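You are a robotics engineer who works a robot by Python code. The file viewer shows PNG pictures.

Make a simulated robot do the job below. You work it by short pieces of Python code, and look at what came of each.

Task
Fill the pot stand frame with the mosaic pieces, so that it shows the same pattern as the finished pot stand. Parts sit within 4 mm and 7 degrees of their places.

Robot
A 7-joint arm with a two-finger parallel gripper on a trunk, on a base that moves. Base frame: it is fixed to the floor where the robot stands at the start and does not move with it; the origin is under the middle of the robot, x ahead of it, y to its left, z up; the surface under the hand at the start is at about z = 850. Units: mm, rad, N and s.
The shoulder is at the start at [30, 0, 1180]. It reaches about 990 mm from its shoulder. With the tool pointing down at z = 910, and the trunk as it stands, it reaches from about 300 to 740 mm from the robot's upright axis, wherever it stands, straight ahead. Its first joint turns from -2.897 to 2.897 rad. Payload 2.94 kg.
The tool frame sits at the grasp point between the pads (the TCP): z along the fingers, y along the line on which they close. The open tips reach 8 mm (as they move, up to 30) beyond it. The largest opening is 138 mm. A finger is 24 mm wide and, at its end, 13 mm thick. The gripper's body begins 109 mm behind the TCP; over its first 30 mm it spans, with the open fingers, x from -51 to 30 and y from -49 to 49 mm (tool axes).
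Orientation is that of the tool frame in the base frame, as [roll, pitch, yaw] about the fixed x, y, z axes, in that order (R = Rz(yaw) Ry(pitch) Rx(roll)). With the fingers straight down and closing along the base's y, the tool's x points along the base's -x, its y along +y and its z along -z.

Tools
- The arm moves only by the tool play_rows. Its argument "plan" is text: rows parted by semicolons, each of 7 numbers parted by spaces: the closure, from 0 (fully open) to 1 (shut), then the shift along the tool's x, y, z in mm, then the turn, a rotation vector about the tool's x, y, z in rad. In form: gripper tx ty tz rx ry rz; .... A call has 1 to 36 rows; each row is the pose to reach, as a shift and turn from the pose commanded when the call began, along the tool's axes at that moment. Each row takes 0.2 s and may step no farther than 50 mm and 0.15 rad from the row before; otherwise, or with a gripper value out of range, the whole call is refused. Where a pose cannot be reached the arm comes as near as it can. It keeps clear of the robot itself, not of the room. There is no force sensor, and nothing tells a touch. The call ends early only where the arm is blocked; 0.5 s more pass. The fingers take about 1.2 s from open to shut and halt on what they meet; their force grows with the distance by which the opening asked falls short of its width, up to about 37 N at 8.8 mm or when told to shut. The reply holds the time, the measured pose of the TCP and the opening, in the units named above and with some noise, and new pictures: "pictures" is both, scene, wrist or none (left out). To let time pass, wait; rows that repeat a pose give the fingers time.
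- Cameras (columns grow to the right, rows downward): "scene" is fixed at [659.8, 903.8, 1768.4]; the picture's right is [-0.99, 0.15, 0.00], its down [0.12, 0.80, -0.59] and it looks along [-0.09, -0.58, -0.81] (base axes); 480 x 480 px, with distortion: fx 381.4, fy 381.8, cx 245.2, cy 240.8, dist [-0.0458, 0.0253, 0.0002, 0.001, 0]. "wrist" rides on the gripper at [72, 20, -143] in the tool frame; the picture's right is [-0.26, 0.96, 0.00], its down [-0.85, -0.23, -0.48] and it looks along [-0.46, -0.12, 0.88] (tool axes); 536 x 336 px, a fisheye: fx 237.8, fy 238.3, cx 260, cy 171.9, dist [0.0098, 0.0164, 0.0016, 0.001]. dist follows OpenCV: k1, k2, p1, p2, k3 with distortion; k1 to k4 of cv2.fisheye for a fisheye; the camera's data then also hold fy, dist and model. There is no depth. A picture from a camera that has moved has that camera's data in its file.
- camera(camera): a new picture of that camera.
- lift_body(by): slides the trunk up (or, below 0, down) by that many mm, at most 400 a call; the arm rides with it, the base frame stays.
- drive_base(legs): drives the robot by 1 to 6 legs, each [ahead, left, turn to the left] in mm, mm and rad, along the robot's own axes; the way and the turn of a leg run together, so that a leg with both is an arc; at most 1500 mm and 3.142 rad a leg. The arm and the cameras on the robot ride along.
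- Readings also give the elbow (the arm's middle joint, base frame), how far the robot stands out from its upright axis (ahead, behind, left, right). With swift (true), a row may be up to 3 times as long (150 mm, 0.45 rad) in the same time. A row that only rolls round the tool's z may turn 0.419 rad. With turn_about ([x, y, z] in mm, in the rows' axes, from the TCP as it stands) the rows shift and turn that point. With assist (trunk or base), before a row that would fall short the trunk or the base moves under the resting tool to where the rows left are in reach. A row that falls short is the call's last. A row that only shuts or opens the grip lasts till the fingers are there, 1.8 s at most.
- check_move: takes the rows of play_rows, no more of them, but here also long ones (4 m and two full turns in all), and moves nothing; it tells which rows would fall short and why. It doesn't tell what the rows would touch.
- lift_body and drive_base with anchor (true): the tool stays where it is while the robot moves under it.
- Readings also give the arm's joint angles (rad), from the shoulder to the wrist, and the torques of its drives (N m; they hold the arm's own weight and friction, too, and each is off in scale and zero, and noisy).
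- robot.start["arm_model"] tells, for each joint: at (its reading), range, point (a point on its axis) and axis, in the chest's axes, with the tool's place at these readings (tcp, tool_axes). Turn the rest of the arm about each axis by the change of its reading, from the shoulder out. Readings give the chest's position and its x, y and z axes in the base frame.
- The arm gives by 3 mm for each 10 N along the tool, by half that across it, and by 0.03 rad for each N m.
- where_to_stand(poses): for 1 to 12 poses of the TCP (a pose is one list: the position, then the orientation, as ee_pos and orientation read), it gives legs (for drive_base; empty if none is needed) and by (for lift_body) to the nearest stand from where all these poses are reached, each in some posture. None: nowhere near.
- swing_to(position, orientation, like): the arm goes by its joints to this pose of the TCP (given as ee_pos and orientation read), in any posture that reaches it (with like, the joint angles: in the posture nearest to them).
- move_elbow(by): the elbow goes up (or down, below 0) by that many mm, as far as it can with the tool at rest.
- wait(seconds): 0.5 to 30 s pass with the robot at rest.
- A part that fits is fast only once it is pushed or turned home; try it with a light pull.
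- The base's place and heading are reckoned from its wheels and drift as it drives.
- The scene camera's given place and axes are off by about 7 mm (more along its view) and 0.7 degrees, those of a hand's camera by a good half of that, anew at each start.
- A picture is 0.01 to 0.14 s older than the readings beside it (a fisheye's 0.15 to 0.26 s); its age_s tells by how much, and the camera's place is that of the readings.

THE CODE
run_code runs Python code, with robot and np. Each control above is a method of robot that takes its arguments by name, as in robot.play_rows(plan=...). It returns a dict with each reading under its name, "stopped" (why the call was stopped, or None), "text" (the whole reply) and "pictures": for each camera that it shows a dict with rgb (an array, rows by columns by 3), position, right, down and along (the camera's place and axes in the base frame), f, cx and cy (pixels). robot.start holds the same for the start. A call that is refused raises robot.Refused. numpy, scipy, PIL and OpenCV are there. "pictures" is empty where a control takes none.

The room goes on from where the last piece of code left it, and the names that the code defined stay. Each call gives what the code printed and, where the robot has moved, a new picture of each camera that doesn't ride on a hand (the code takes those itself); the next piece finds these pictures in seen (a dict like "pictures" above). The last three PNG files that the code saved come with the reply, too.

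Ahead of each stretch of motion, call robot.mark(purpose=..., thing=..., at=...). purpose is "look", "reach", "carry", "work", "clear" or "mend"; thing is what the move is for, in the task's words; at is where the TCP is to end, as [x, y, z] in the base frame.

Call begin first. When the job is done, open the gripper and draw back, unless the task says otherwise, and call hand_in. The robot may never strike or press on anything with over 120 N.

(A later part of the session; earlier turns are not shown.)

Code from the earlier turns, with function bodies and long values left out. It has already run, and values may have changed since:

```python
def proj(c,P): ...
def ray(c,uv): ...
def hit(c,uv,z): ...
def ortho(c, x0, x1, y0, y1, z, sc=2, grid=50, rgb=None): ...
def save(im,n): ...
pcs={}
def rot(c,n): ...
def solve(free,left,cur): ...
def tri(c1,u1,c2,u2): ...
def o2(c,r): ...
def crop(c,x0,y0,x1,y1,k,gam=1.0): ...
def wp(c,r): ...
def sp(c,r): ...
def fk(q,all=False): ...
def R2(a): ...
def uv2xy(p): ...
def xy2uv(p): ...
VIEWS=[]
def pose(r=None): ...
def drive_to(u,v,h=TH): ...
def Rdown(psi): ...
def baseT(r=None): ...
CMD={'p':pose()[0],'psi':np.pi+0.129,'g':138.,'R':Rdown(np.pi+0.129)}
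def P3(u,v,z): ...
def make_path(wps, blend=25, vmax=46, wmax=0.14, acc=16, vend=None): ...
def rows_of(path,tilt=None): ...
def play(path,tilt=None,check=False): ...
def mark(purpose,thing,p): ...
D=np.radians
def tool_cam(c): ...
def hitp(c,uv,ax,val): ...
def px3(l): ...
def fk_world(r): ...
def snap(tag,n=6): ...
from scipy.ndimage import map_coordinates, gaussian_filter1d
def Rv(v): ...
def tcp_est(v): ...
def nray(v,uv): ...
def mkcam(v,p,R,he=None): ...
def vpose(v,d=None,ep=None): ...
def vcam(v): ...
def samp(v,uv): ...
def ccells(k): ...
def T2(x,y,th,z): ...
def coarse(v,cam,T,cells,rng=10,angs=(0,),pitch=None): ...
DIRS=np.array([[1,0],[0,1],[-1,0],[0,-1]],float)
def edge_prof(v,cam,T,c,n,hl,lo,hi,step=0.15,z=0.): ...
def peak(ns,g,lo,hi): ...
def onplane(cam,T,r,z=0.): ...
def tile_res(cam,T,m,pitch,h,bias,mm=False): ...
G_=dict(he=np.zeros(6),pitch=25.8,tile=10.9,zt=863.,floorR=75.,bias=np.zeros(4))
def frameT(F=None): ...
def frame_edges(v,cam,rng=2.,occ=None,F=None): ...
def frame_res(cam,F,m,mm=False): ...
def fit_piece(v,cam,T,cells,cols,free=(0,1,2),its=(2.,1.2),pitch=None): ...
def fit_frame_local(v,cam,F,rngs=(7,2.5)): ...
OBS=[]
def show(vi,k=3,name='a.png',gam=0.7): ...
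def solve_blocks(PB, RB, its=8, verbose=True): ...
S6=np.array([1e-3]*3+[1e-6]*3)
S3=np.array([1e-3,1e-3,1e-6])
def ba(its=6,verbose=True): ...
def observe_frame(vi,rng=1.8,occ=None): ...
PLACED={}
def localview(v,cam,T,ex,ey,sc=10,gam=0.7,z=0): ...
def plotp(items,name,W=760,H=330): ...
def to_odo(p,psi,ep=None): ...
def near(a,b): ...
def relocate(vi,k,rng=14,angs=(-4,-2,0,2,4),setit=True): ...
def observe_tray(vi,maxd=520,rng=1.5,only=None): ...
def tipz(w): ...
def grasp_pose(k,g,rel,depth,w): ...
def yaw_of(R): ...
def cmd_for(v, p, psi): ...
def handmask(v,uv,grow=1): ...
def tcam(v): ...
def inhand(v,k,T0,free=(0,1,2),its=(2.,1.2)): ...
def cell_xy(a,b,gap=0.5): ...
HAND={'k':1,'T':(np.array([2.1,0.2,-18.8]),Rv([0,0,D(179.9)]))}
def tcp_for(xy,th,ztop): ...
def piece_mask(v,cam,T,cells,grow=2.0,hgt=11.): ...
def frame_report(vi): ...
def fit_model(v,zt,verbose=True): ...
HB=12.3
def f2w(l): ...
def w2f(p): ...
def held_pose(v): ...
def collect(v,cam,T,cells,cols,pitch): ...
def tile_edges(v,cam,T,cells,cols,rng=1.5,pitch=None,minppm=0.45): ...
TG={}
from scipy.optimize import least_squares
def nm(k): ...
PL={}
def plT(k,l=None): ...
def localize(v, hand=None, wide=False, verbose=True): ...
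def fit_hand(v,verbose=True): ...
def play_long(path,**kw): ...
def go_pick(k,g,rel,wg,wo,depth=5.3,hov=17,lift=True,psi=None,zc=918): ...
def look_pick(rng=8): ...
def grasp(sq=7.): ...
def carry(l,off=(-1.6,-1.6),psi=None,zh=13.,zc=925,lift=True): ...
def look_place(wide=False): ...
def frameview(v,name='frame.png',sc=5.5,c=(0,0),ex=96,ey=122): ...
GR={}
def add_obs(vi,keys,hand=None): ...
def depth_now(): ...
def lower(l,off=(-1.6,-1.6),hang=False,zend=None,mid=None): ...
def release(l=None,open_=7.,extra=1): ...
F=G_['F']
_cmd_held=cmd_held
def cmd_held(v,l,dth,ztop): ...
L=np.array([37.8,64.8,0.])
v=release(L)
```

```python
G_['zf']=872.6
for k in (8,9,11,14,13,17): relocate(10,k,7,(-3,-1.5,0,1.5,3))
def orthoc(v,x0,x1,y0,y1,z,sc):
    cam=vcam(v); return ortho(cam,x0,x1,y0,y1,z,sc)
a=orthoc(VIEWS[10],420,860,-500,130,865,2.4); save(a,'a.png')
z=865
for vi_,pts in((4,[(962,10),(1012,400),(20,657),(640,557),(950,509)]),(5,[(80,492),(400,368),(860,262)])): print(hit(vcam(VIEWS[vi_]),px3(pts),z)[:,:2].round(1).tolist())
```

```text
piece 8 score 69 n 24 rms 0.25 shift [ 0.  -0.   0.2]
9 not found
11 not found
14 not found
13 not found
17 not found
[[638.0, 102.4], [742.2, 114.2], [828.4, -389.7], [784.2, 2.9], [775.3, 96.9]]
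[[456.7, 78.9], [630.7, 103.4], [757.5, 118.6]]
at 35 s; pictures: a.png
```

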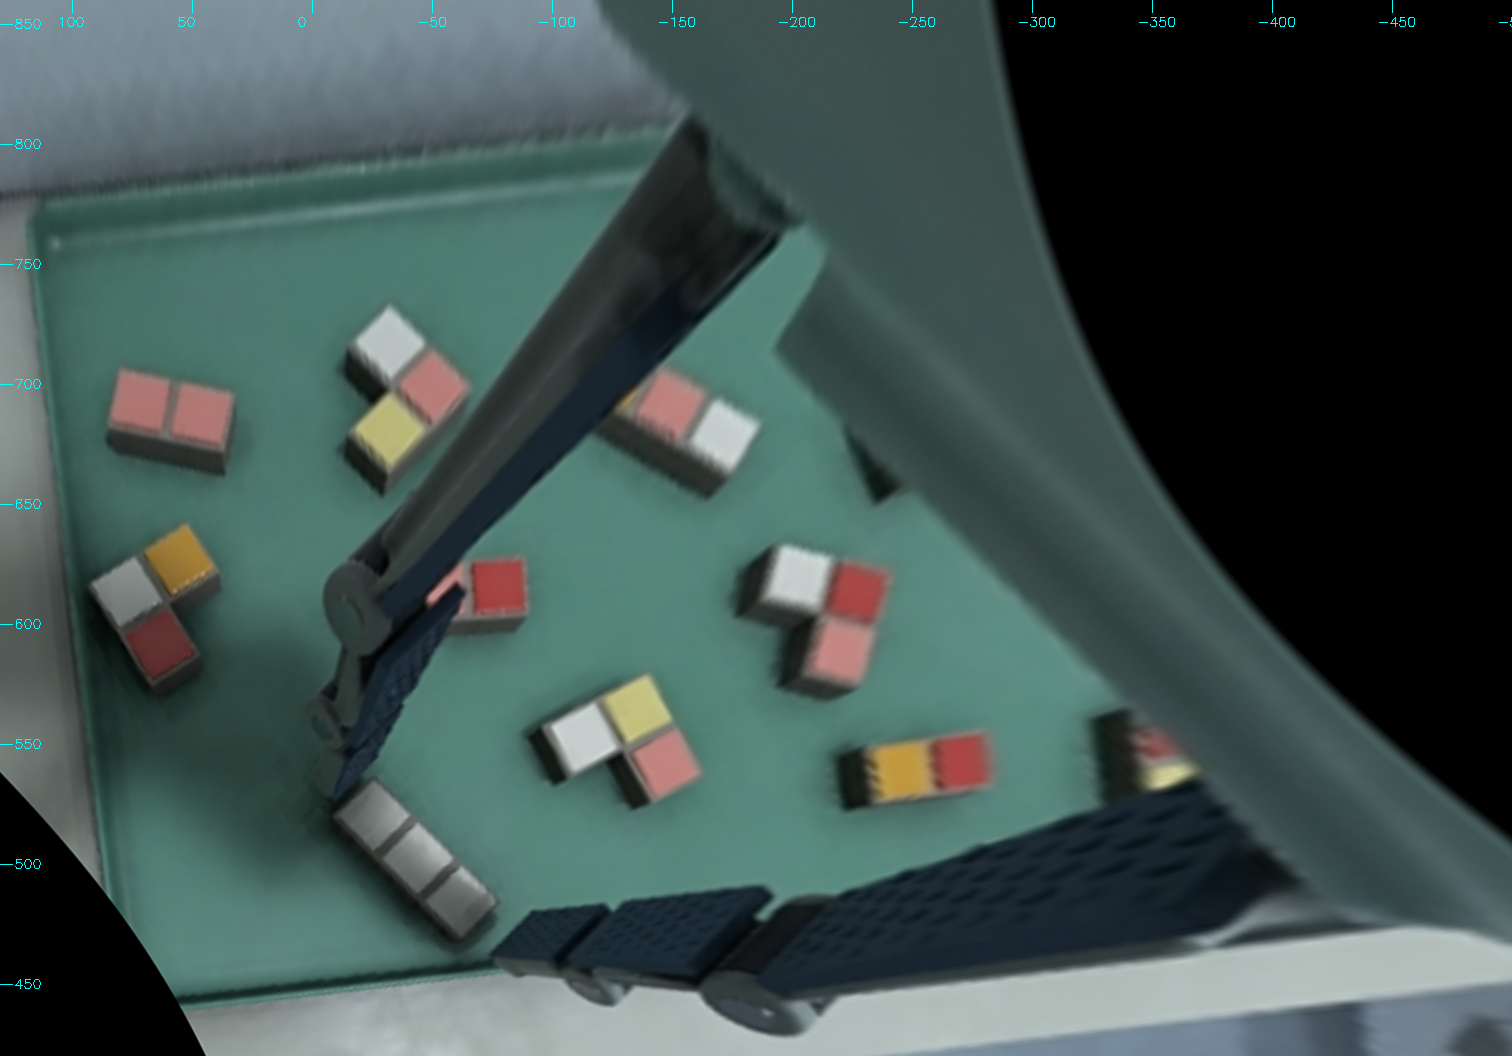

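```python
TRAY=dict(c=np.array([775.,119.]),th=D(6.8),la=339.,lb=553.)   # far left ridge corner
def rim_dist(P):
    l=(P-TRAY['c'])@R2(TRAY['th']); return np.minimum(np.minimum(-l[:,0],l[:,0]+TRAY['la']),np.minimum(-l[:,1],l[:,1]+TRAY['lb'])).min()-3
def finger_pts(p,psi,wo):
    xs=np.linspace(-12,12,9); ys=np.linspace(wo/2,wo/2+13,5)
    L=np.array([[x,s*y] for x in xs for y in ys for s in(-1,1)]); return L@R2(psi).T+p[:2]
def cell_dist(P,pose,cells):
    l=(P-pose[:2])@R2(pose[2]); d=np.abs(l[:,None]-cells[None]*25.15)-12.3
    return np.where((d<0).all(-1),d.max(-1),np.linalg.norm(np.maximum(d,0),axis=-1)).min()
def room(k,g,rel,wo):
    p,ps=grasp_pose(k,g,rel,5,25); P=finger_pts(p,ps,wo)
    o=min([(cell_dist(P,q['pose'],ccells(j)),j) for j,q in pcs.items() if j!=k and 'taken' not in q]+[(99,0)])
    return 'rim %.1f other %.1f(%d) self %.1f'%(rim_dist(P),o[0],o[1],cell_dist(P,pcs[k]['pose'],ccells(k)))
def grips(k):
    c=ccells(k)*25.15; n=len(c); out=[]
    if not pcs[k]['cells'][:,1].any():
        out+=[('across',(0,0),0,24.6),('length',(0,0),np.pi/2,24.6+25.05*(n-1))]
    else:
        s=np.sign(c[2,1]-c[1,1])
        out+=[('across0',c[0]+[-2.5,0],0,24.6),('across2',c[2]+[0,2.5*s],np.pi/2,24.6),('len01',(c[0]+c[1])/2,np.pi/2,49.6),('len12',(c[1]+c[2])/2,0,49.6)]
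    return out
for k in(13,2,3,4,10,15,14,12,17,11,7,5,8,9,16,18):
    for name,g,rel,w in grips(k):
        pl=[np.degrees(near(TG[k]['th']+rel+a,np.pi))for a in(0,np.pi)]; pk=[np.degrees(near(pcs[k]['pose'][2]+rel+a,np.pi)) for a in(0,np.pi)]
        print(k,name,np.round(g,1),room(k,g,rel,w+8),'| rel %d: pick %.0f place %.0f | pick %.0f place %.0f'%(np.degrees(rel),pk[0],pl[0],pk[1],pl[1]))
```

```text
13 across0 [-19.3  -8.4] rim 95.0 other 20.8(10) self 3.4 | rel 0: pick 200 place 90 | pick 20 place 270
13 across2 [ 8.4 19.3] rim 74.9 other 16.7(17) self 3.3 | rel 90: pick 290 place 180 | pick 110 place 0
13 len01 [-4.2 -8.4] rim 101.8 other 18.5(15) self 3.9 | rel 90: pick 290 place 180 | pick 110 place 0
13 len12 [8.4 4.2] rim 64.4 other 35.2(17) self 3.9 | rel 0: pick 200 place 90 | pick 20 place 270
2 across [0 0] rim 26.1 other 14.5(3) self 4.0 | rel 0: pick 258 place 90 | pick 78 place 270
2 length [0 0] rim 3.5 other 30.8(4) self 3.9 | rel 90: pick 348 place 180 | pick 168 place 0
3 across0 [-19.3  -8.4] rim 21.8 other 17.0(2) self 3.3 | rel 0: pick 122 place 0 | pick 302 place 180
3 across2 [ 8.4 19.3] rim 0.6 other 45.1(5) self 3.3 | rel 90: pick 212 place 90 | pick 32 place 270
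3 len01 [-4.2 -8.4] rim -11.2 other 19.5(2) self 3.9 | rel 90: pick 212 place 90 | pick 32 place 270
3 len12 [8.4 4.2] rim -3.1 other 36.4(2) self 3.9 | rel 0: pick 122 place 0 | pick 302 place 180
4 across0 [-19.3   8.4] rim 47.0 other 33.3(2) self 3.3 | rel 0: pick 225 place 0 | pick 45 place 180
4 across2 [  8.4 -19.3] rim 82.8 other 23.0(5) self 3.3 | rel 90: pick 315 place 90 | pick 135 place 270
4 len01 [-4.2  8.4] rim 46.0 other 32.8(7) self 3.9 | rel 90: pick 315 place 90 | pick 135 place 270
4 len12 [ 8.4 -4.2] rim 68.8 other 26.3(5) self 3.9 | rel 0: pick 225 place 0 | pick 45 place 180
10 across [0 0] rim 112.2 other 28.2(13) self 4.0 | rel 0: pick 200 place 270 | pick 20 place 90
10 length [0 0] rim 87.3 other 20.3(12) self 3.9 | rel 90: pick 290 place 0 | pick 110 place 180
15 across [0 0] rim 61.2 other -1.7(16) self 4.0 | rel 0: pick 291 place 270 | pick 111 place 90
15 length [0 0] rim 49.0 other 7.7(16) self 3.9 | rel 90: pick 21 place 0 | pick 201 place 180
14 across0 [-19.3  -8.4] rim 49.2 other 9.2(17) self 3.3 | rel 0: pick 190 place 180 | pick 10 place 0
14 across2 [ 8.4 19.3] rim 6.9 other 19.5(17) self 3.3 | rel 90: pick 280 place 270 | pick 100 place 90
14 len01 [-4.2 -8.4] rim 5.4 other 11.4(17) self 3.9 | rel 90: pick 280 place 270 | pick 100 place 90
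14 len12 [8.4 4.2] rim 21.6 other 21.0(18) self 3.9 | rel 0: pick 190 place 180 | pick 10 place 0
12 across0 [-19.3   8.4] rim 20.0 other 20.9(10) self 3.4 | rel 0: pick 305 place 180 | pick 125 place 0
12 across2 [  8.4 -19.3] rim 38.0 other 23.7(10) self 3.3 | rel 90: pick 35 place 270 | pick 215 place 90
12 len01 [-4.2  8.4] rim 13.8 other 32.4(10) self 3.9 | rel 90: pick 35 place 270 | pick 215 place 90
12 len12 [ 8.4 -4.2] rim 6.9 other 12.0(15) self 3.9 | rel 0: pick 305 place 180 | pick 125 place 0
17 across [0 0] rim 45.3 other 17.6(13) self 4.0 | rel 0: pick 286 place 90 | pick 106 place 270
17 length [0 0] rim 18.7 other 9.8(14) self 3.9 | rel 90: pick 16 place 180 | pick 196 place 0
11 across [0 0] rim 28.2 other 13.2(9) self 4.0 | rel 0: pick 276 place 0 | pick 96 place 180
11 length [0 0] rim 44.9 other 23.2(9) self 3.9 | rel 90: pick 6 place 90 | pick 186 place 270
7 across [0 0] rim 83.9 other 54.4(5) self 4.0 | rel 0: pick 240 place 270 | pick 60 place 90
7 length [0 0] rim 72.3 other 19.6(9) self 3.9 | rel 90: pick 330 place 0 | pick 150 place 180
5 across [0 0] rim 123.7 other 20.8(4) self 4.0 | rel 0: pick 274 place 90 | pick 94 place 270
5 length [0 0] rim 92.1 other 34.2(3) self 3.9 | rel 90: pick 4 place 180 | pick 184 place 0
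8 across0 [-19.3   8.4] rim 53.9 other 25.5(5) self 3.3 | rel 0: pick 298 place 270 | pick 118 place 90
8 across2 [  8.4 -19.3] rim 48.0 other 40.5(9) self 3.3 | rel 90: pick 28 place 0 | pick 208 place 180
8 len01 [-4.2  8.4] rim 64.7 other 38.2(9) self 3.9 | rel 90: pick 28 place 0 | pick 208 place 180
8 len12 [ 8.4 -4.2] rim 40.4 other 26.8(5) self 3.9 | rel 0: pick 298 place 270 | pick 118 place 90
9 across0 [-19.3   8.4] rim 110.1 other 22.5(7) self 3.3 | rel 0: pick 257 place 90 | pick 77 place 270
9 across2 [  8.4 -19.3] rim 85.1 other 14.9(11) self 3.3 | rel 90: pick 347 place 180 | pick 167 place 0
9 len01 [-4.2  8.4] rim 111.2 other 24.0(7) self 3.9 | rel 90: pick 347 place 180 | pick 167 place 0
9 len12 [ 8.4 -4.2] rim 77.2 other 8.2(11) self 3.9 | rel 0: pick 257 place 90 | pick 77 place 270
16 across [0 0] rim 21.3 other 3.9(15) self 4.0 | rel 0: pick 277 place 90 | pick 97 place 270
16 length [0 0] rim -0.3 other 17.4(15) self 3.9 | rel 90: pick 7 place 180 | pick 187 place 0
18 across [0 0] rim -15.8 other 22.2(14) self 4.0 | rel 0: pick 196 place 270 | pick 16 place 90
18 length [0 0] rim -18.0 other 28.6(17) self 3.9 | rel 90: pick 286 place 0 | pick 106 place 180
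at 35 s; pictures: none, as the robot has not moved
```

```python
def nominal(k,bias=(0,0)):
    ab=TG[k]['ab'].mean(0); return np.array([(ab[0]-2.5)*25.15+bias[0],(ab[1]-3.5)*25.15+bias[1],TG[k]['th']])
f=go_pick(13,(8.38-2.5,4.19),0,49.6,58)
save(crop(GR['v'],0,0,536,336,3,0.8),'a.png')
```

```text
t 40.1 rows 23 uvz [ 594.7 -423.3  902.7] err [-2.5 -1.  -0.5] rot [ 3.  3. -0.] w 58.2 q [ 0.78  1.32 -0.15  0.53  0.15  1.3  -1.07] 
piece 13 score 64 n 24 rms 0.22 shift [ 1.  -0.9 -0.4]
at 40 s; pictures: scene, pick.png, a.png
```

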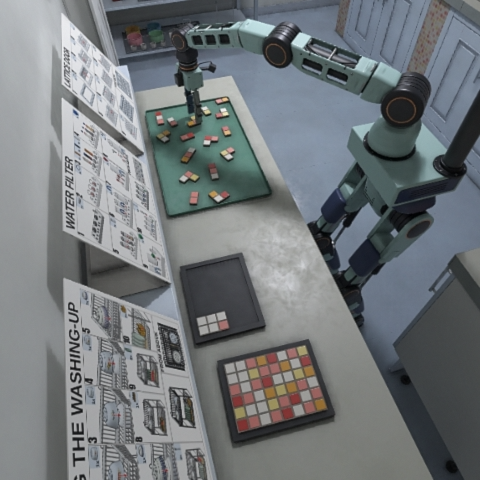

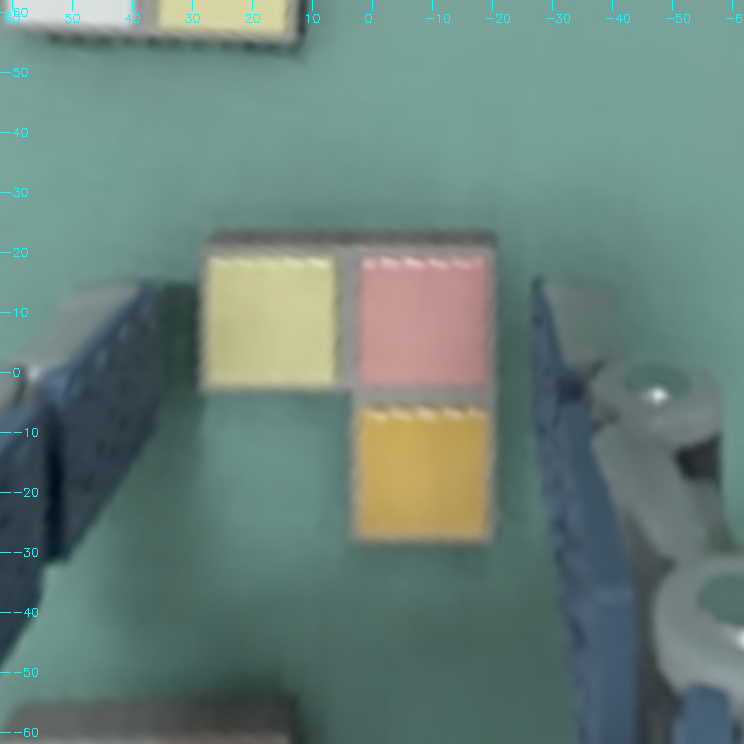

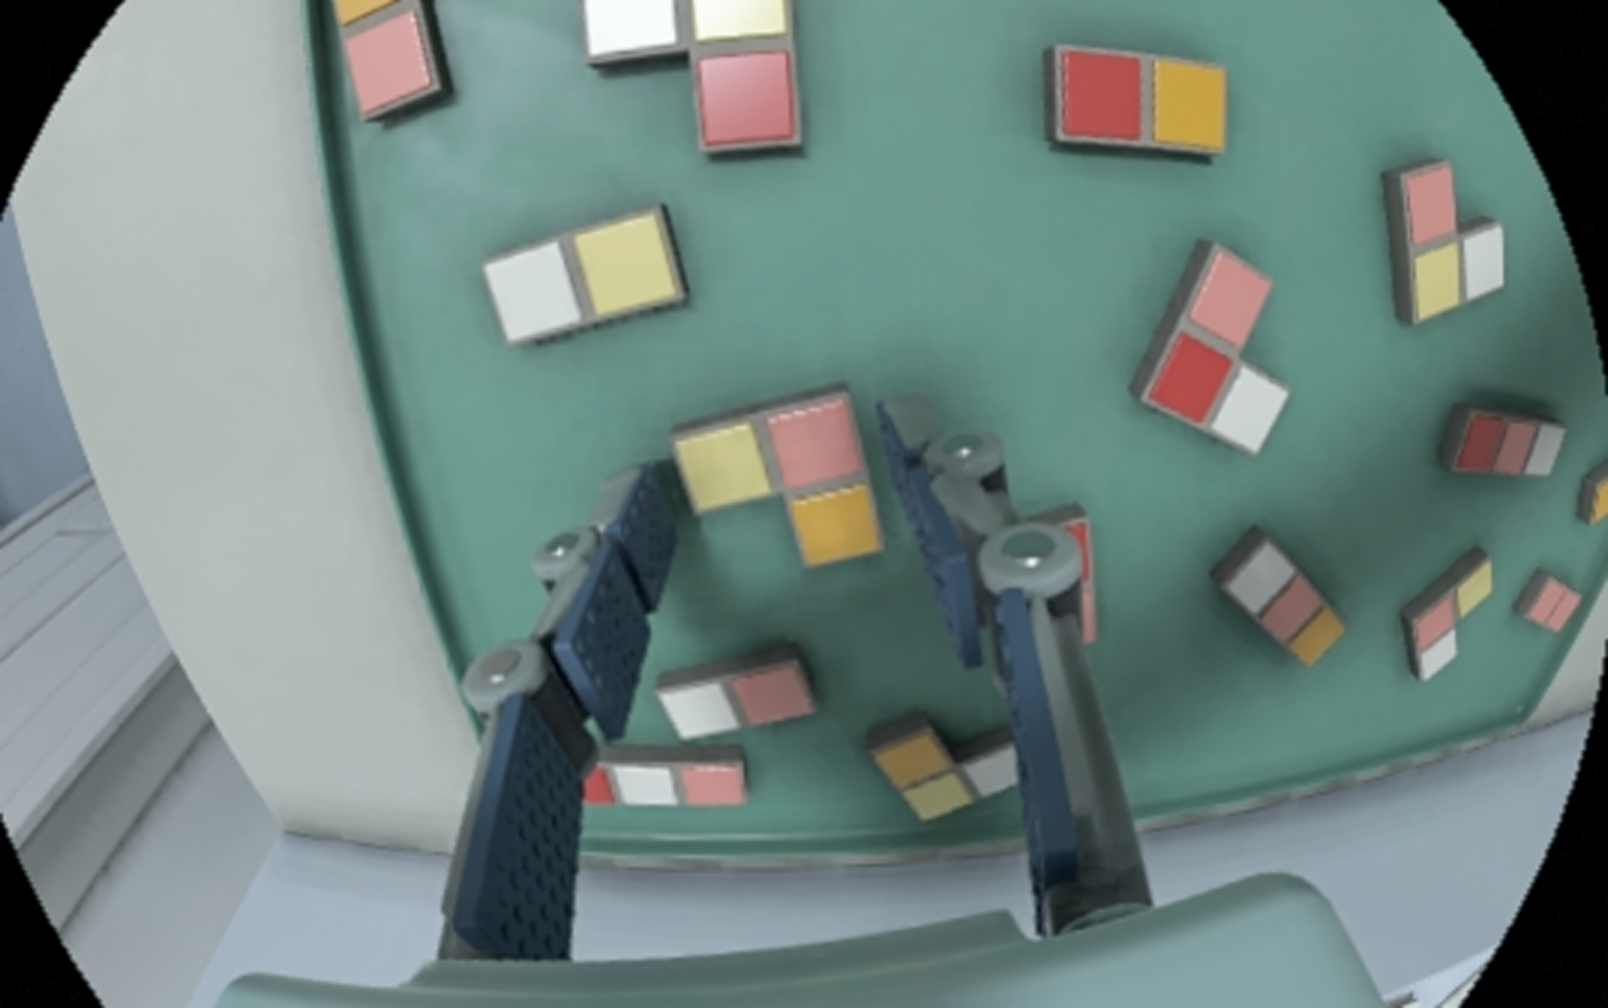

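```python
vi=len(VIEWS)-1
for k in(9,11,17,14,15,12,16,18): relocate(vi,k,6,(-3,-1.5,0,1.5,3))
observe_tray(vi,330,1.6); X,SD=ba(4); print(VIEWS[vi]['d'])
grasp()
L=nominal(13,(0.2,1.2)); print(L)
v=carry(L); frameview(v)
```

```text
piece 9 score 58 n 24 rms 0.35 shift [ 0.6 -0.  -2.2]
piece 11 score 56 n 16 rms 0.27 shift [0.6 0.3 3. ]
piece 17 score 84 n 16 rms 0.10 shift [ 0.6 -0.1  0.8]
piece 14 score 63 n 13 rms 0.39 shift [ 0.5 -0.3 -1.9]
piece 15 score 53 n 16 rms 0.28 shift [ 1.3 -1.3 -0.8]
piece 12 score 24 n 12 rms 0.18 shift [ 1.9 -1.8 -0.8]
piece 16 score 43 n 13 rms 0.26 shift [ 1.7 -0.4  1.1]
piece 18 score 47 n 7 rms 0.10 shift [ 0.7 -0.1  0. ]
cost 271.8 n par 167
he [0.5607 2.5351 3.4359 0.001  0.0011 0.0051] +- [0.2352 0.1906 2.2924 0.0008 0.0008 0.0009]
geo [ 25.1917  10.3365 867.9153 872.5765] +- [0.0446 0.0307 2.3122 2.332 ]
bias [ 0.0081  0.1294 -0.1741  0.1061] +- [0.0907 0.0367 0.0534 0.0964]
F [648.3698 414.3347   0.1007 865.4851  89.8499 115.3403  76.2128 101.619   11.1662   4.0917] +- [0.31   0.2929 0.0011 2.3217 0.1224 0.1656 0.1173 0.1705 0.2938 0.2638]
fin [11.5617  2.3798 23.8013 23.3356 20.5116] +- [0.1419 2.3136 2.3736 2.375  2.355 ]
finres [-0.4 -0.2 -0.2  0.1 -0.8 -0.2  0.3  0.1  0.3 -0.  -0.1 -0.1  0.5  0.1  0.9  0.3  0.5 -0.  -0.9  0.2  0.1 -0.2 -0.2  0.2 -0.3  0.1]
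[-0.2039921   0.55188167 -0.53332181  0.00018313  0.00056959  0.00011463]
corr [  2.1  -0.4 -16.6] -0.5 deg
t 42.1 rows 6 uvz [ 600.3 -422.6  886.4] err [ 0.8  0.8 -0.2] rot [ 2.  2. -1.] w 49.6 q [ 0.78  1.37 -0.15  0.48  0.15  1.3  -1.06] 
in hand [ -4.68  -4.06 -18.34] dy -0.07 dz 0.17 dyaw 0.09 n 18 rms 0.13
depth 5.2 w 49.6
[54.69166667 30.54166667  1.57079633]
t 47.0 rows 22 uvz [747.1 359.4 903. ] err [ 0.   1.1 -0.9] rot [7. 2. 0.] w 49.6 q [-0.58  1.25 -0.51  0.75  0.52  1.23  1.82] 
in hand [ -5.08  -3.79 -18.65] dy 0.20 dz -0.14 dyaw -0.27 n 18 rms 0.23
frame n [0, 9, 24, 25] rms 0.25 d [0.47 0.03 0.97] [-0.3  0.8 -3.3]
  p1 moved [ 0.81 -0.13] -0.10 deg n 24 rms 0.15 [0.052 0.062 0.003] 
  p6 moved [ 0.66 -0.19] -0.22 deg n 20 rms 0.21 [0.056 0.115 0.004] 
held at [53.27 29.19] z 12.8 yaw -0.57 w 49.6
at 47 s; pictures: scene, grip.png, frame.png
```

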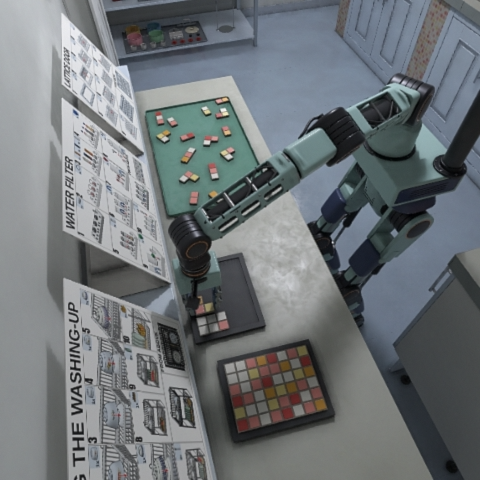

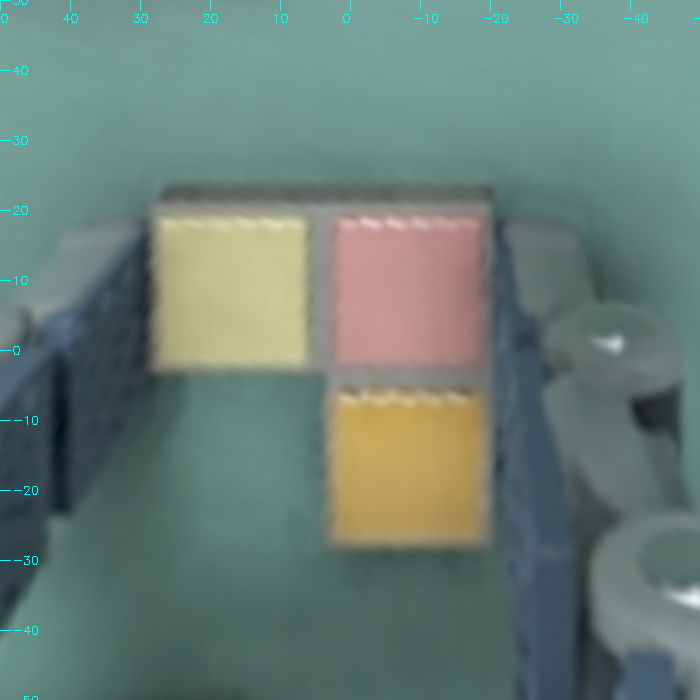

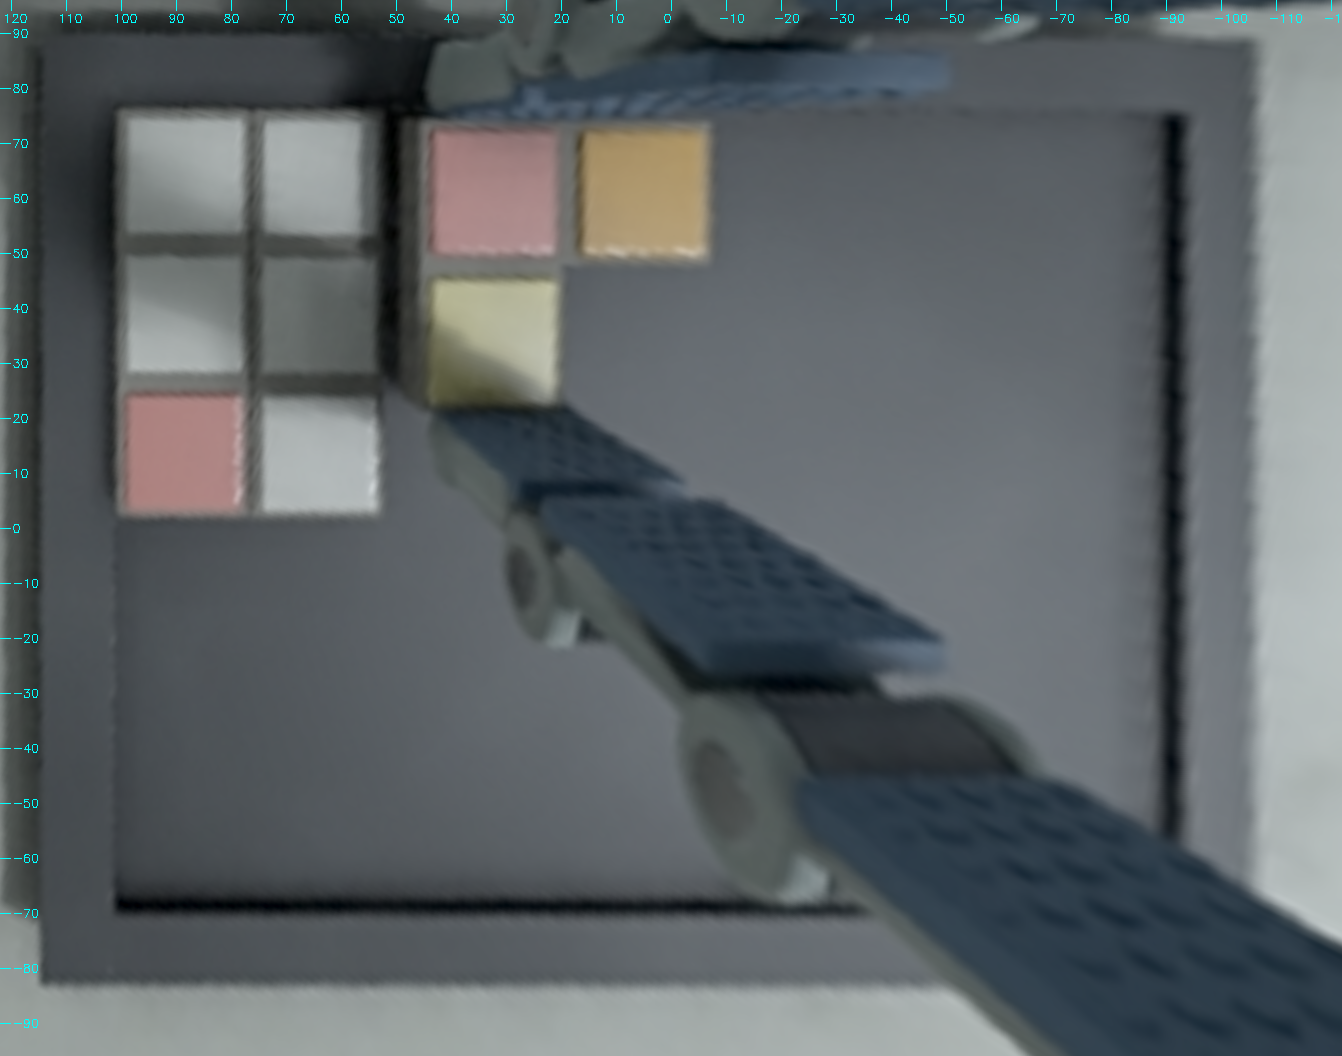

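```python
def freport(v):
    m=v['fm']; e=frame_res(vcam(v),G_['F'],m,True)
    for code in range(6):
        for n in DIRS:
            k=(m['a'][:,4]==code)&(m['a'][:,2:4]==n).all(1)
            if k.sum()>0: print('  ',code,n,k.sum(),e[k].round(1))
freport(v)
PL[1]=np.array([37.94,88.43,0.0]); PL[6]=np.array([37.85,64.01,0.])
def localize(v,hand=None,wide=False,verbose=True,loose=()):
    vpose(v); sg=np.array([3,3,.5,.0014,.0014,.006])*(np.array([4,4,1,1,1,3]) if wide else 1)
    hm=np.ones((336,536),np.uint8) if hand is None else piece_mask(v,tcam(v),hand['T'],ccells(hand['k']),grow=0.6,hgt=11.)
    def fedges(rg):
        cam=vcam(v); m_=hm.copy()
        for k in PL: m_&=piece_mask(v,cam,plT(k),ccells(k),grow=1.5,hgt=7.5)
        v['hm']=m_; return frame_edges(v,cam,rg)
    for rg in((7,3) if wide else (3,)):
        m=fedges(rg)
        if rg>4: kk=m['a'][:,4]<=1; m=dict(a=m['a'][kk],r=m['r'][kk])
        s=least_squares(lambda d:np.r_[frame_res(mkcam(v,*vpose(v,d)),G_['F'],m)/0.25,d/sg],v['d'],loss='cauchy' if rg<4 else 'soft_l1',f_scale=2,x_scale=[1,1,1,.003,.003,.003]); v['d']=s.x
    cur={k:PL[k].copy() for k in PL}
    for rg in(2.,1.2):
        m=fedges(1.5); v['hm']=hm; cam=vcam(v); ms={}
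        for k in PL:
            T=plT(k,cur[k])
            if np.linalg.norm((T[0]-cam['position'])[:2])>185: continue
            mm=tile_edges(v,cam,T,ccells(k),pcs[k]['col'],rg)
            if len(mm['a'])>=5: ms[k]=mm
        PB={'d':(v['d'],S6)}; RB=[(['d'],lambda d:d/sg,0),(['d'],lambda d:frame_res(mkcam(v,*vpose(v,d)),G_['F'],m)/0.35,1)]
        for k,mm in ms.items():
            PB[k]=(cur[k],S3); sp=np.array([.22,.22,.005])*(8 if k in loose else 1)
            RB.append((['d',k],lambda d,l,k=k,mm=mm:tile_res(mkcam(v,*vpose(v,d)),plT(k,l),mm,G_['pitch'],G_['tile'],G_['bias'])/0.22,1))
            RB.append(([k],lambda l,k=k,sp=sp:(l-PL[k])/sp,1))
        X,SD=solve_blocks(PB,RB,4,False); v['d']=X['d']
        for k in ms: cur[k]=X[k]
    cam=vcam(v); r=frame_res(cam,G_['F'],m,True); v['fm']=m; v['pl']={}
    if verbose: print('frame n',[int((m['a'][:,2:4]==n).all(1).sum()) for n in DIRS],'rms %.2f'%(1.48*np.median(np.abs(r))),'d',v['d'][:3].round(2),(v['d'][3:]*1000).round(1),'pieces',{k:len(x['a']) for k,x in ms.items()})
    for k,mm in ms.items():
        r=tile_res(cam,plT(k,cur[k]),mm,G_['pitch'],G_['tile'],G_['bias'],True); rms=1.48*np.median(np.abs(r)); d=cur[k]-PL[k]
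        v['pl'][k]=(cur[k],dict(m=mm,n=len(r),rms=rms,T=plT(k,cur[k]),yaw=G_['F'][2]+cur[k][2]))
        if verbose and (np.abs(d[:2]).max()>0.3 or abs(d[2])>0.01 or verbose>1): print('  p%d moved'%k,d[:2].round(2),'%.2f deg'%np.degrees(d[2]),'n',len(r),'rms %.2f'%rms)
        if rms<0.45: PL[k]=cur[k]
    v.pop('hm')
localize(v,HAND,verbose=2); freport(v); o,Rp=held_pose(v); print(w2f(o),o[2]-G_['zf'],PL)
```

```text
0 [0. 1.] 4 [ 0.8  1.1  1.3 -0.2]
   0 [-1.  0.] 10 [-0.1 -0.1 -0.1 -0.   0.   0.   0.  -0.   0.1  0.2]
   0 [ 0. -1.] 8 [-0.2 -0.2 -0.5 -0.3 -0.2  0.   0.1 -0. ]
   3 [-1.  0.] 8 [-0.1 -0.1 -0.  -0.1  0.1  0.   0.1  0.1]
   3 [ 0. -1.] 9 [-0.3 -0.1  0.1  0.1  0.2  0.2  0.1  0.3  0.2]
   4 [0. 1.] 5 [-0.6 -0.7 -0.5 -0.4 -0.5]
   5 [-1.  0.] 6 [0.1 0.2 0.3 0.2 0.4 0.3]
   5 [ 0. -1.] 8 [0.  0.4 0.6 0.5 0.3 0.5 0.6 0.6]
frame n [0, 9, 24, 24] rms 0.40 d [-0.09 -0.06  0.74] [-1.  -0.9 -2.3] pieces {1: 24, 6: 24}
  p1 moved [ 0.26 -0.16] -0.01 deg n 24 rms 0.19
  p6 moved [0.15 0.07] 0.12 deg n 24 rms 0.35
   0 [0. 1.] 4 [ 0.7  1.   1.1 -0.4]
   0 [-1.  0.] 10 [ 0.  -0.  -0.   0.1  0.1  0.1  0.1  0.1  0.2  0.3]
   0 [ 0. -1.] 8 [-0.3 -0.4 -0.6 -0.5 -0.3 -0.   0.1 -0.1]
   3 [-1.  0.] 8 [0.1 0.1 0.1 0.1 0.3 0.2 0.3 0.2]
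   3 [ 0. -1.] 8 [-0.5 -0.2  0.   0.   0.1  0.  -0.   0.3]
   4 [0. 1.] 5 [-0.7 -0.9 -0.6 -0.5 -0.6]
   5 [-1.  0.] 6 [0.3 0.3 0.4 0.4 0.5 0.5]
   5 [ 0. -1.] 8 [-0.1  0.3  0.5  0.4  0.2  0.4  0.5  0.6]
[52.73124131 29.14155697] 12.544294688951254 {1: array([38.20397388, 88.2721495 , -0.00017253]), 6: array([37.99649543, 64.07680044,  0.00201882])}
at 47 s; pictures: none, as the robot has not moved
```

```python
def fprof(vi,n,s,lo=-7,hi=18,hl=8,gain=2.2):
    v=VIEWS[vi]; cam=vcam(v); F=G_['F']; T=frameT(); n=np.array(n,float); t=np.array([-n[1],n[0]]); h=F[6] if n[0] else F[7]
    ns=np.arange(lo,hi,.1); L=n*h+t*s+ns[:,None,None]*n+np.linspace(-hl,hl,30)[None,:,None]*t
    pr=samp(v,proj(cam,np.concatenate([L,0*L[...,:1]],-1)@T[1].T+T[0])).mean(1); pc=T[1].T@(cam['position']-T[0])
    return ('v%d n%s s%d tn %.2f'%(vi,n,s,(pc[:2]@n-h)/pc[2]),ns,np.minimum(pr*gain,255))
vi=len(VIEWS)-1
plotp([fprof(7,[0,1],40),fprof(9,[0,1],25),fprof(vi,[0,1],20),fprof(vi,[0,1],55),fprof(14,[1,0],10),fprof(14,[-1,0],-20),fprof(14,[0,1],50),fprof(2,[-1,0],0),fprof(2,[0,-1],-50),fprof(7,[0,-1],0)],'a.png',H=280)
```

```text
at 47 s; pictures: a.png
```

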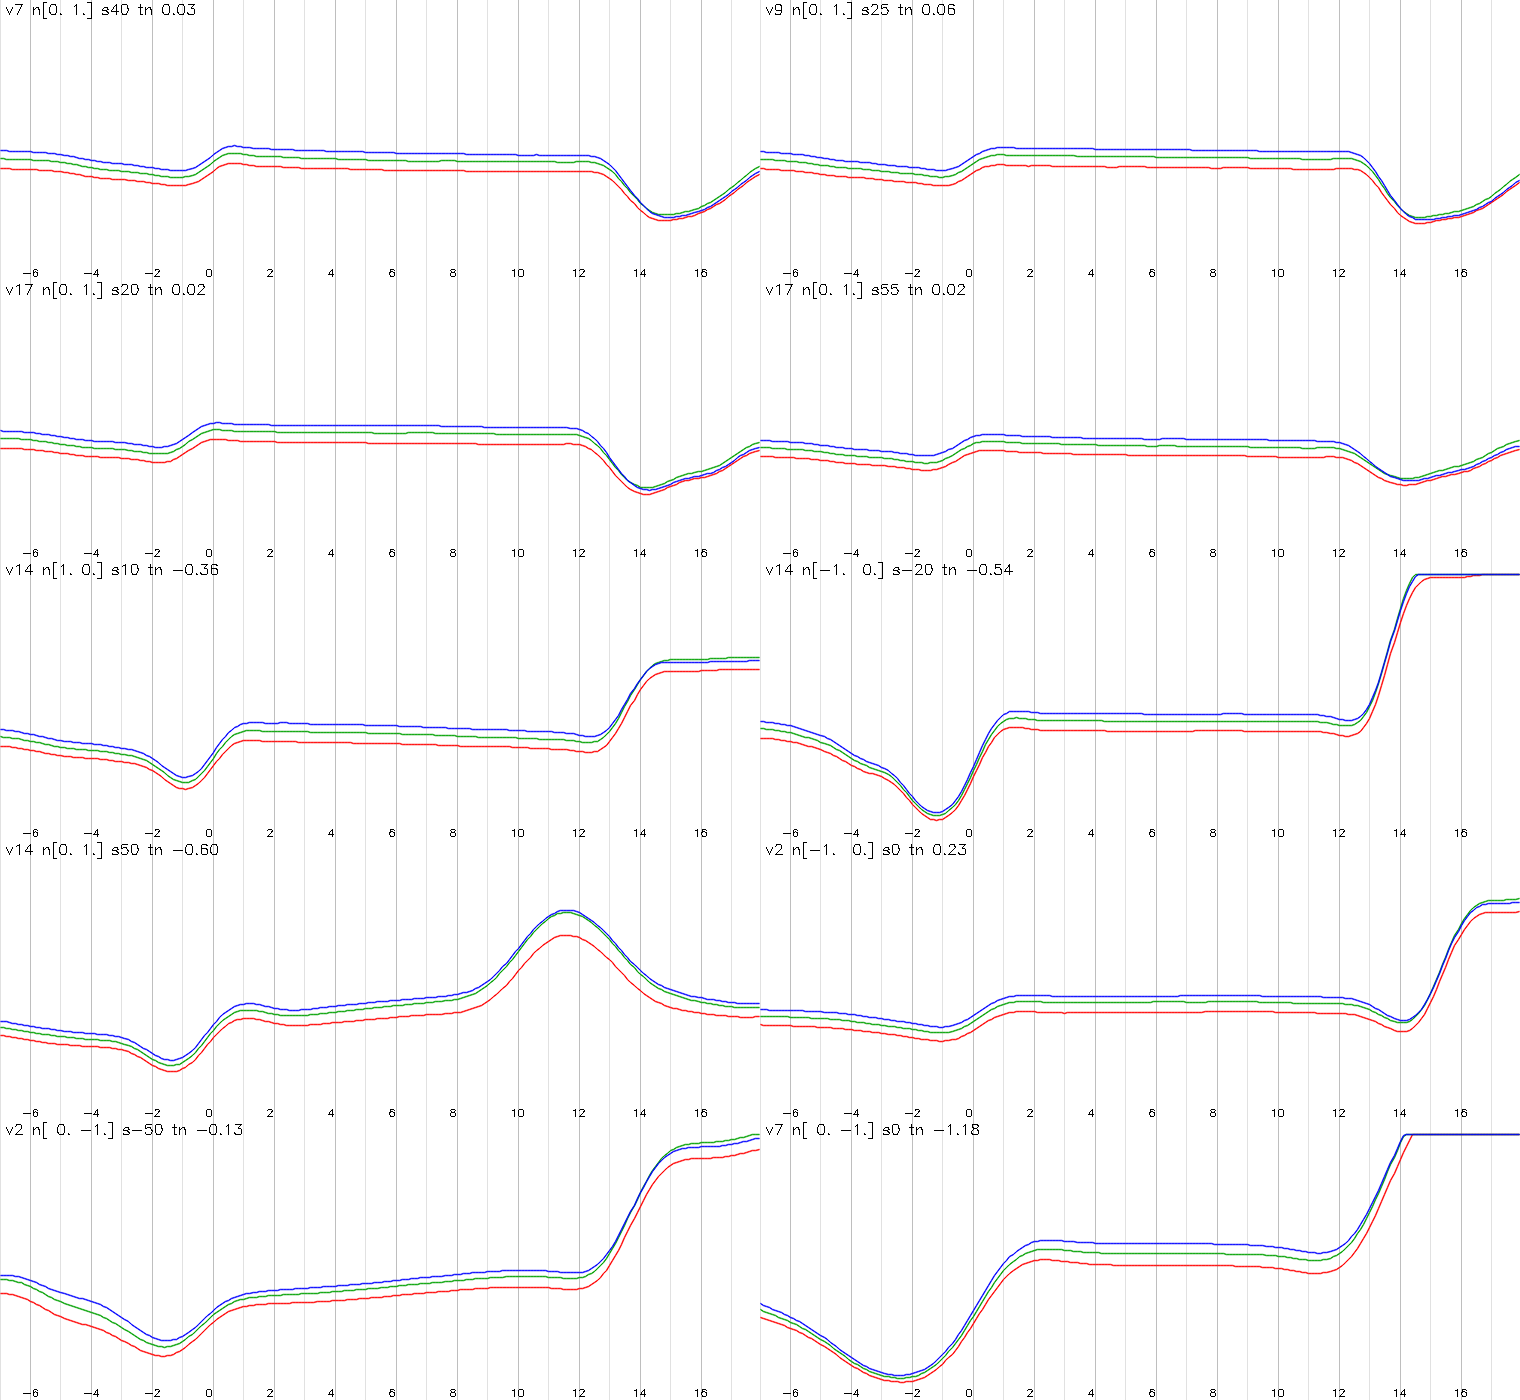

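```python
def frame_edges(v,cam,rng=2.,occ=None,F=None):
    F=G_['F'] if F is None else F; T=frameT(F); o,R=T; pc=R.T@(cam['position']-o); out=[]
    for n in DIRS:
        ax=0 if n[0] else 1; t=np.array([-n[1],n[0]])
        for kind in('o','i'):
            h=F[4+ax] if kind=='o' else F[6+ax]; L=(F[5-ax] if kind=='o' else F[7-ax])-8
            for s in np.linspace(-L,L,int(L/5.5)+1):
                cc=n*h+t*s; tn=(pc[:2]@n-h)/pc[2]
                def meas(z,sign,code,mn,wg,r=rng):
                    e=edge_prof(v,cam,T,cc,n,5.,-r-2,r+2,z=z)
                    if e is None or e[2]<0.4: return
                    ns,pr,ppm=e; f=pr.mean(1)
                    if code==0:
                        if f[0]>110: return
                        if f.min()<f[:4].mean()-max(4.5,0.14*f[0]) and r<4: sign,code,mn=-1,2,2.
                        elif f[-1]<f[0]+20: return
                    elif code!=1 and f.max()>110: return
                    g=sign*np.gradient(gaussian_filter1d(f,0.3/ppm/0.15,mode='nearest'),ns)/ppm; pk=peak(ns,g,-r,r)
                    if pk is None or pk[1]<mn: return
                    uv=proj(cam,R@np.r_[cc+n*pk[0],z]+o); out.append([uv[0],uv[1],n[0],n[1],code,ppm,wg*min(1,pk[1]/(3*mn)),pk[0],s])
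                ppm=238/np.linalg.norm(np.r_[cc,0]-pc)/np.hypot(1,tn)
                if kind=='o':
                    if tn<0.0: meas(0,1,0,6,1)
                    else:
                        if n[1]<=0 and tn>0.05: meas(-F[8],1,1,6,0.4)
                        if tn*F[8]*ppm>3 or n[1]>0: meas(0,-1,2,1.2,0.7)
                else:
                    if -tn*F[9]*ppm>1.2: meas(0,1,3,1.5,0.7)
                    elif tn>-0.02: meas(0,1,4,1.,0.7)
                    if -tn*F[9]*ppm>3: meas(-F[9],-1,5,1.2,0.2)
    out=np.array(out).reshape(-1,9); return dict(a=out,r=nray(v,out[:,:2]) if len(out) else np.zeros((0,3)))
print([(i,v['tag']) for i,v in enumerate(VIEWS)][9:])
H1=dict(k=1,T=(np.array([2.7,0.2,-18.2]),Rv([0,0,np.pi]))); H6=dict(k=6,T=T2(6.2,-0.1,np.pi/2,-16.05))
hands={7:H1,8:H1,9:None,12:H6,13:H6,14:None,17:dict(HAND)}; have={7:[],8:[],9:[(1,0)],12:[(1,0)],13:[(1,1)],14:[(1,1),(6,0)],17:[(1,1),(6,0)]}
for rep in range(2):
    for j,h in hands.items():
        PL.clear(); PL.update({k:np.array({1:[37.95,88.6,0.],6:[37.85,64.3,0.]}[k]) for k,_ in have[j]})
        localize(VIEWS[j],h,verbose=False,loose=(1,6)); add_obs(j,have[j])
    observe_frame(1); observe_frame(2)
    X,SD=ba(5,rep==1)
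for k in PLACED: print(k,w2f(PLACED[k][:2]).round(2),np.degrees(PLACED[k][2]-G_['F'][2]).round(2))
print(G_['zf']-G_['F'][3]); 
for j in hands: print(j,VIEWS[j]['d'].round(4))
freport(VIEWS[17])
for o in OBS:
    if o['kind']=='placed':
        r=tile_res(vcam(VIEWS[o['vi']]),T2(*PLACED[o['k'],o['ver']],G_['zf']),o['m'],G_['pitch'],G_['tile'],G_['bias'],True); a=o['m']['a']
        print(o['vi'],o['k'],[(n.tolist(),np.median(r[(a[:,4:6]==n).all(1)]).round(2).item()) for n in DIRS if (a[:,4:6]==n).all(1).any()])
```

```text
[(9, 'rel1'), (10, 'hover6'), (11, 'grip6'), (12, 'over6'), (13, 'set6'), (14, 'rel6'), (15, 'hover13'), (16, 'grip13'), (17, 'over13')]
cost 394.7 n par 191
he [0.8136 2.469  3.3818 0.0007 0.0004 0.0048] +- [0.1969 0.1698 2.2918 0.0006 0.0007 0.0008]
geo [ 25.1941  10.3521 867.9015 872.1586] +- [0.0361 0.0248 2.3098 2.3086]
bias [-0.0043  0.1323 -0.188   0.1654] +- [0.0864 0.0311 0.053  0.0941]
F [648.1454 414.2718   0.1004 865.6536  89.8278 115.1794  76.2286 101.4845  11.0466   5.6427] +- [0.2219 0.221  0.0009 2.3088 0.0983 0.1229 0.0866 0.1198 0.2758 0.2627]
fin [11.5927  2.436  23.9189 23.4597 20.5905] +- [0.1408 2.312  2.3679 2.3691 2.3515]
finres [-0.2 -0.2 -0.1  0.2 -0.8 -0.1  0.2  0.2  0.4 -0.  -0.  -0.1  0.5  0.2  1.   0.3  0.6  0.  -0.8  0.3  0.2 -0.2 -0.1  0.2 -0.3  0.2]
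(1, 0) [38.28 88.44] -0.08
(1, 1) [38.09 88.79] 0.08
(6, 0) [37.96 64.31] 0.04
6.505015176075858
7 [-0.2972  0.1152  0.1414 -0.0008  0.0004 -0.0006]
8 [ 0.0588 -0.022  -0.7277  0.0008 -0.0007 -0.    ]
9 [-0.2701  1.0401  0.1791 -0.0014 -0.0003 -0.0004]
12 [-0.3427 -0.3921 -0.46    0.0005  0.0011 -0.    ]
13 [ 0.0222 -0.5566 -0.3547  0.0005  0.0001  0.0015]
14 [ 0.4346  0.2571 -0.1694 -0.0007  0.0002  0.0008]
17 [-0.2487  0.3889  0.9156 -0.0019 -0.0009 -0.001 ]
   0 [0. 1.] 1 [0.1]
   0 [-1.  0.] 12 [ 0.1 -0.  -0.   0.1  0.   0.1  0.1  0.1  0.   0.1  0.1  0.3]
   0 [ 0. -1.] 10 [-0.6 -0.1 -0.3 -0.5 -0.4 -0.2 -0.2  0.1 -0.1  0.1]
   2 [1. 0.] 5 [0.2 0.  0.  0.  0.1]
   2 [0. 1.] 14 [-0.   0.3  0.2 -0.1 -0.  -0.2  0.  -0.  -0.1  0.  -0.2 -0.2 -0.1 -0.3]
   3 [-1.  0.] 10 [0.1 0.1 0.1 0.1 0.1 0.2 0.1 0.2 0.2 0.1]
   3 [ 0. -1.] 9 [-0.4 -0.  -0.   0.   0.1  0.1 -0.1 -0.   0.1]
   4 [0. 1.] 6 [-0.  -0.2 -0.2 -0.1 -0.  -0.1]
   5 [-1.  0.] 7 [-1.2 -1.2 -1.1 -1.1 -1.5 -1.7 -1.6]
9 1 [([1.0, 0.0], 0.1), ([0.0, 1.0], -0.1), ([-1.0, 0.0], -0.05), ([0.0, -1.0], -0.06)]
12 1 [([1.0, 0.0], 0.06), ([0.0, 1.0], 0.02), ([-1.0, 0.0], 0.11)]
13 1 [([1.0, 0.0], 0.2), ([0.0, 1.0], 0.01), ([-1.0, 0.0], 0.1)]
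14 1 [([1.0, 0.0], 0.02), ([0.0, 1.0], 0.25), ([-1.0, 0.0], 0.05), ([0.0, -1.0], 0.21)]
14 6 [([1.0, 0.0], 0.06), ([0.0, 1.0], 0.05), ([-1.0, 0.0], 0.03), ([0.0, -1.0], 0.13)]
17 1 [([1.0, 0.0], -0.05), ([0.0, 1.0], 0.01), ([-1.0, 0.0], -0.09), ([0.0, -1.0], 0.13)]
17 6 [([1.0, 0.0], -0.17), ([0.0, 1.0], -0.13), ([-1.0, 0.0], -0.06), ([0.0, -1.0], -0.68)]
at 47 s; pictures: none, as the robot has not moved
```

```python
_fe=frame_edges
def frame_edges(v,cam,rng=2.,occ=None,F=None):
    m=_fe(v,cam,rng,occ,F); k=m['a'][:,4]!=5; return dict(a=m['a'][k],r=m['r'][k])
for o in OBS:
    if o['kind']=='frame': k=o['m']['a'][:,4]!=5; o['m']=dict(a=o['m']['a'][k],r=o['m']['r'][k])
ba(4,False); G_['F'][9]=4.1; print(G_['F'],G_['zf'])
_ba=ba
def ba(its=5,verbose=True):
    out=_ba(its,verbose); G_['F'][9]=4.1; return out
for k,ver in((1,1),(6,0)): PL[k]=np.r_[w2f(PLACED[k,ver][:2]),PLACED[k,ver][2]-G_['F'][2]]
v=GR['v']; fit_hand(v); localize(v,HAND,verbose=2)
L=np.array([55.1,30.8,np.pi/2])
v=lower(L,off=(-1.6,-1.5)); frameview(v,c=(38,50),ex=60,ey=70,sc=8)
```

```text
[648.14557999 414.26361309   0.10042974 865.64625137  89.82801881 115.18938608  76.21632195 101.50273827  11.04163072   4.1       ] 872.1556234697263
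in hand [ -4.99  -3.78 -18.64] dy 0.21 dz -0.12 dyaw -0.27 n 18 rms 0.24
frame n [5, 21, 22, 19] rms 0.13 d [-0.25  0.39  0.85] [-2.1 -0.6 -1.4] pieces {1: 24, 6: 24}
  p1 moved [ 0.05 -0.  ] -0.01 deg n 24 rms 0.14
  p6 moved [-0.01  0.12] 0.08 deg n 24 rms 0.25
t 48.4 rows 6 uvz [747.5 358.5 892.4] err [-1.6 -1.   1.1] rot [ 3. -0. -1.] w 49.6 q [-0.57  1.28 -0.51  0.73  0.52  1.22  1.82] 
in hand [ -5.1   -3.77 -18.75] dy 0.22 dz -0.24 dyaw 0.01 n 18 rms 0.21
frame n [5, 21, 23, 19] rms 0.14 d [ 0.45 -0.51  0.64] [ 0.3 -0.4  0.6] pieces {1: 24, 6: 20}
held err [-0.63 -2.16] z 1.7 (aim 0.5) yaw err 0.34 slip [-0.11  0.01 -0.12]
at 48 s; pictures: scene, frame.png
```

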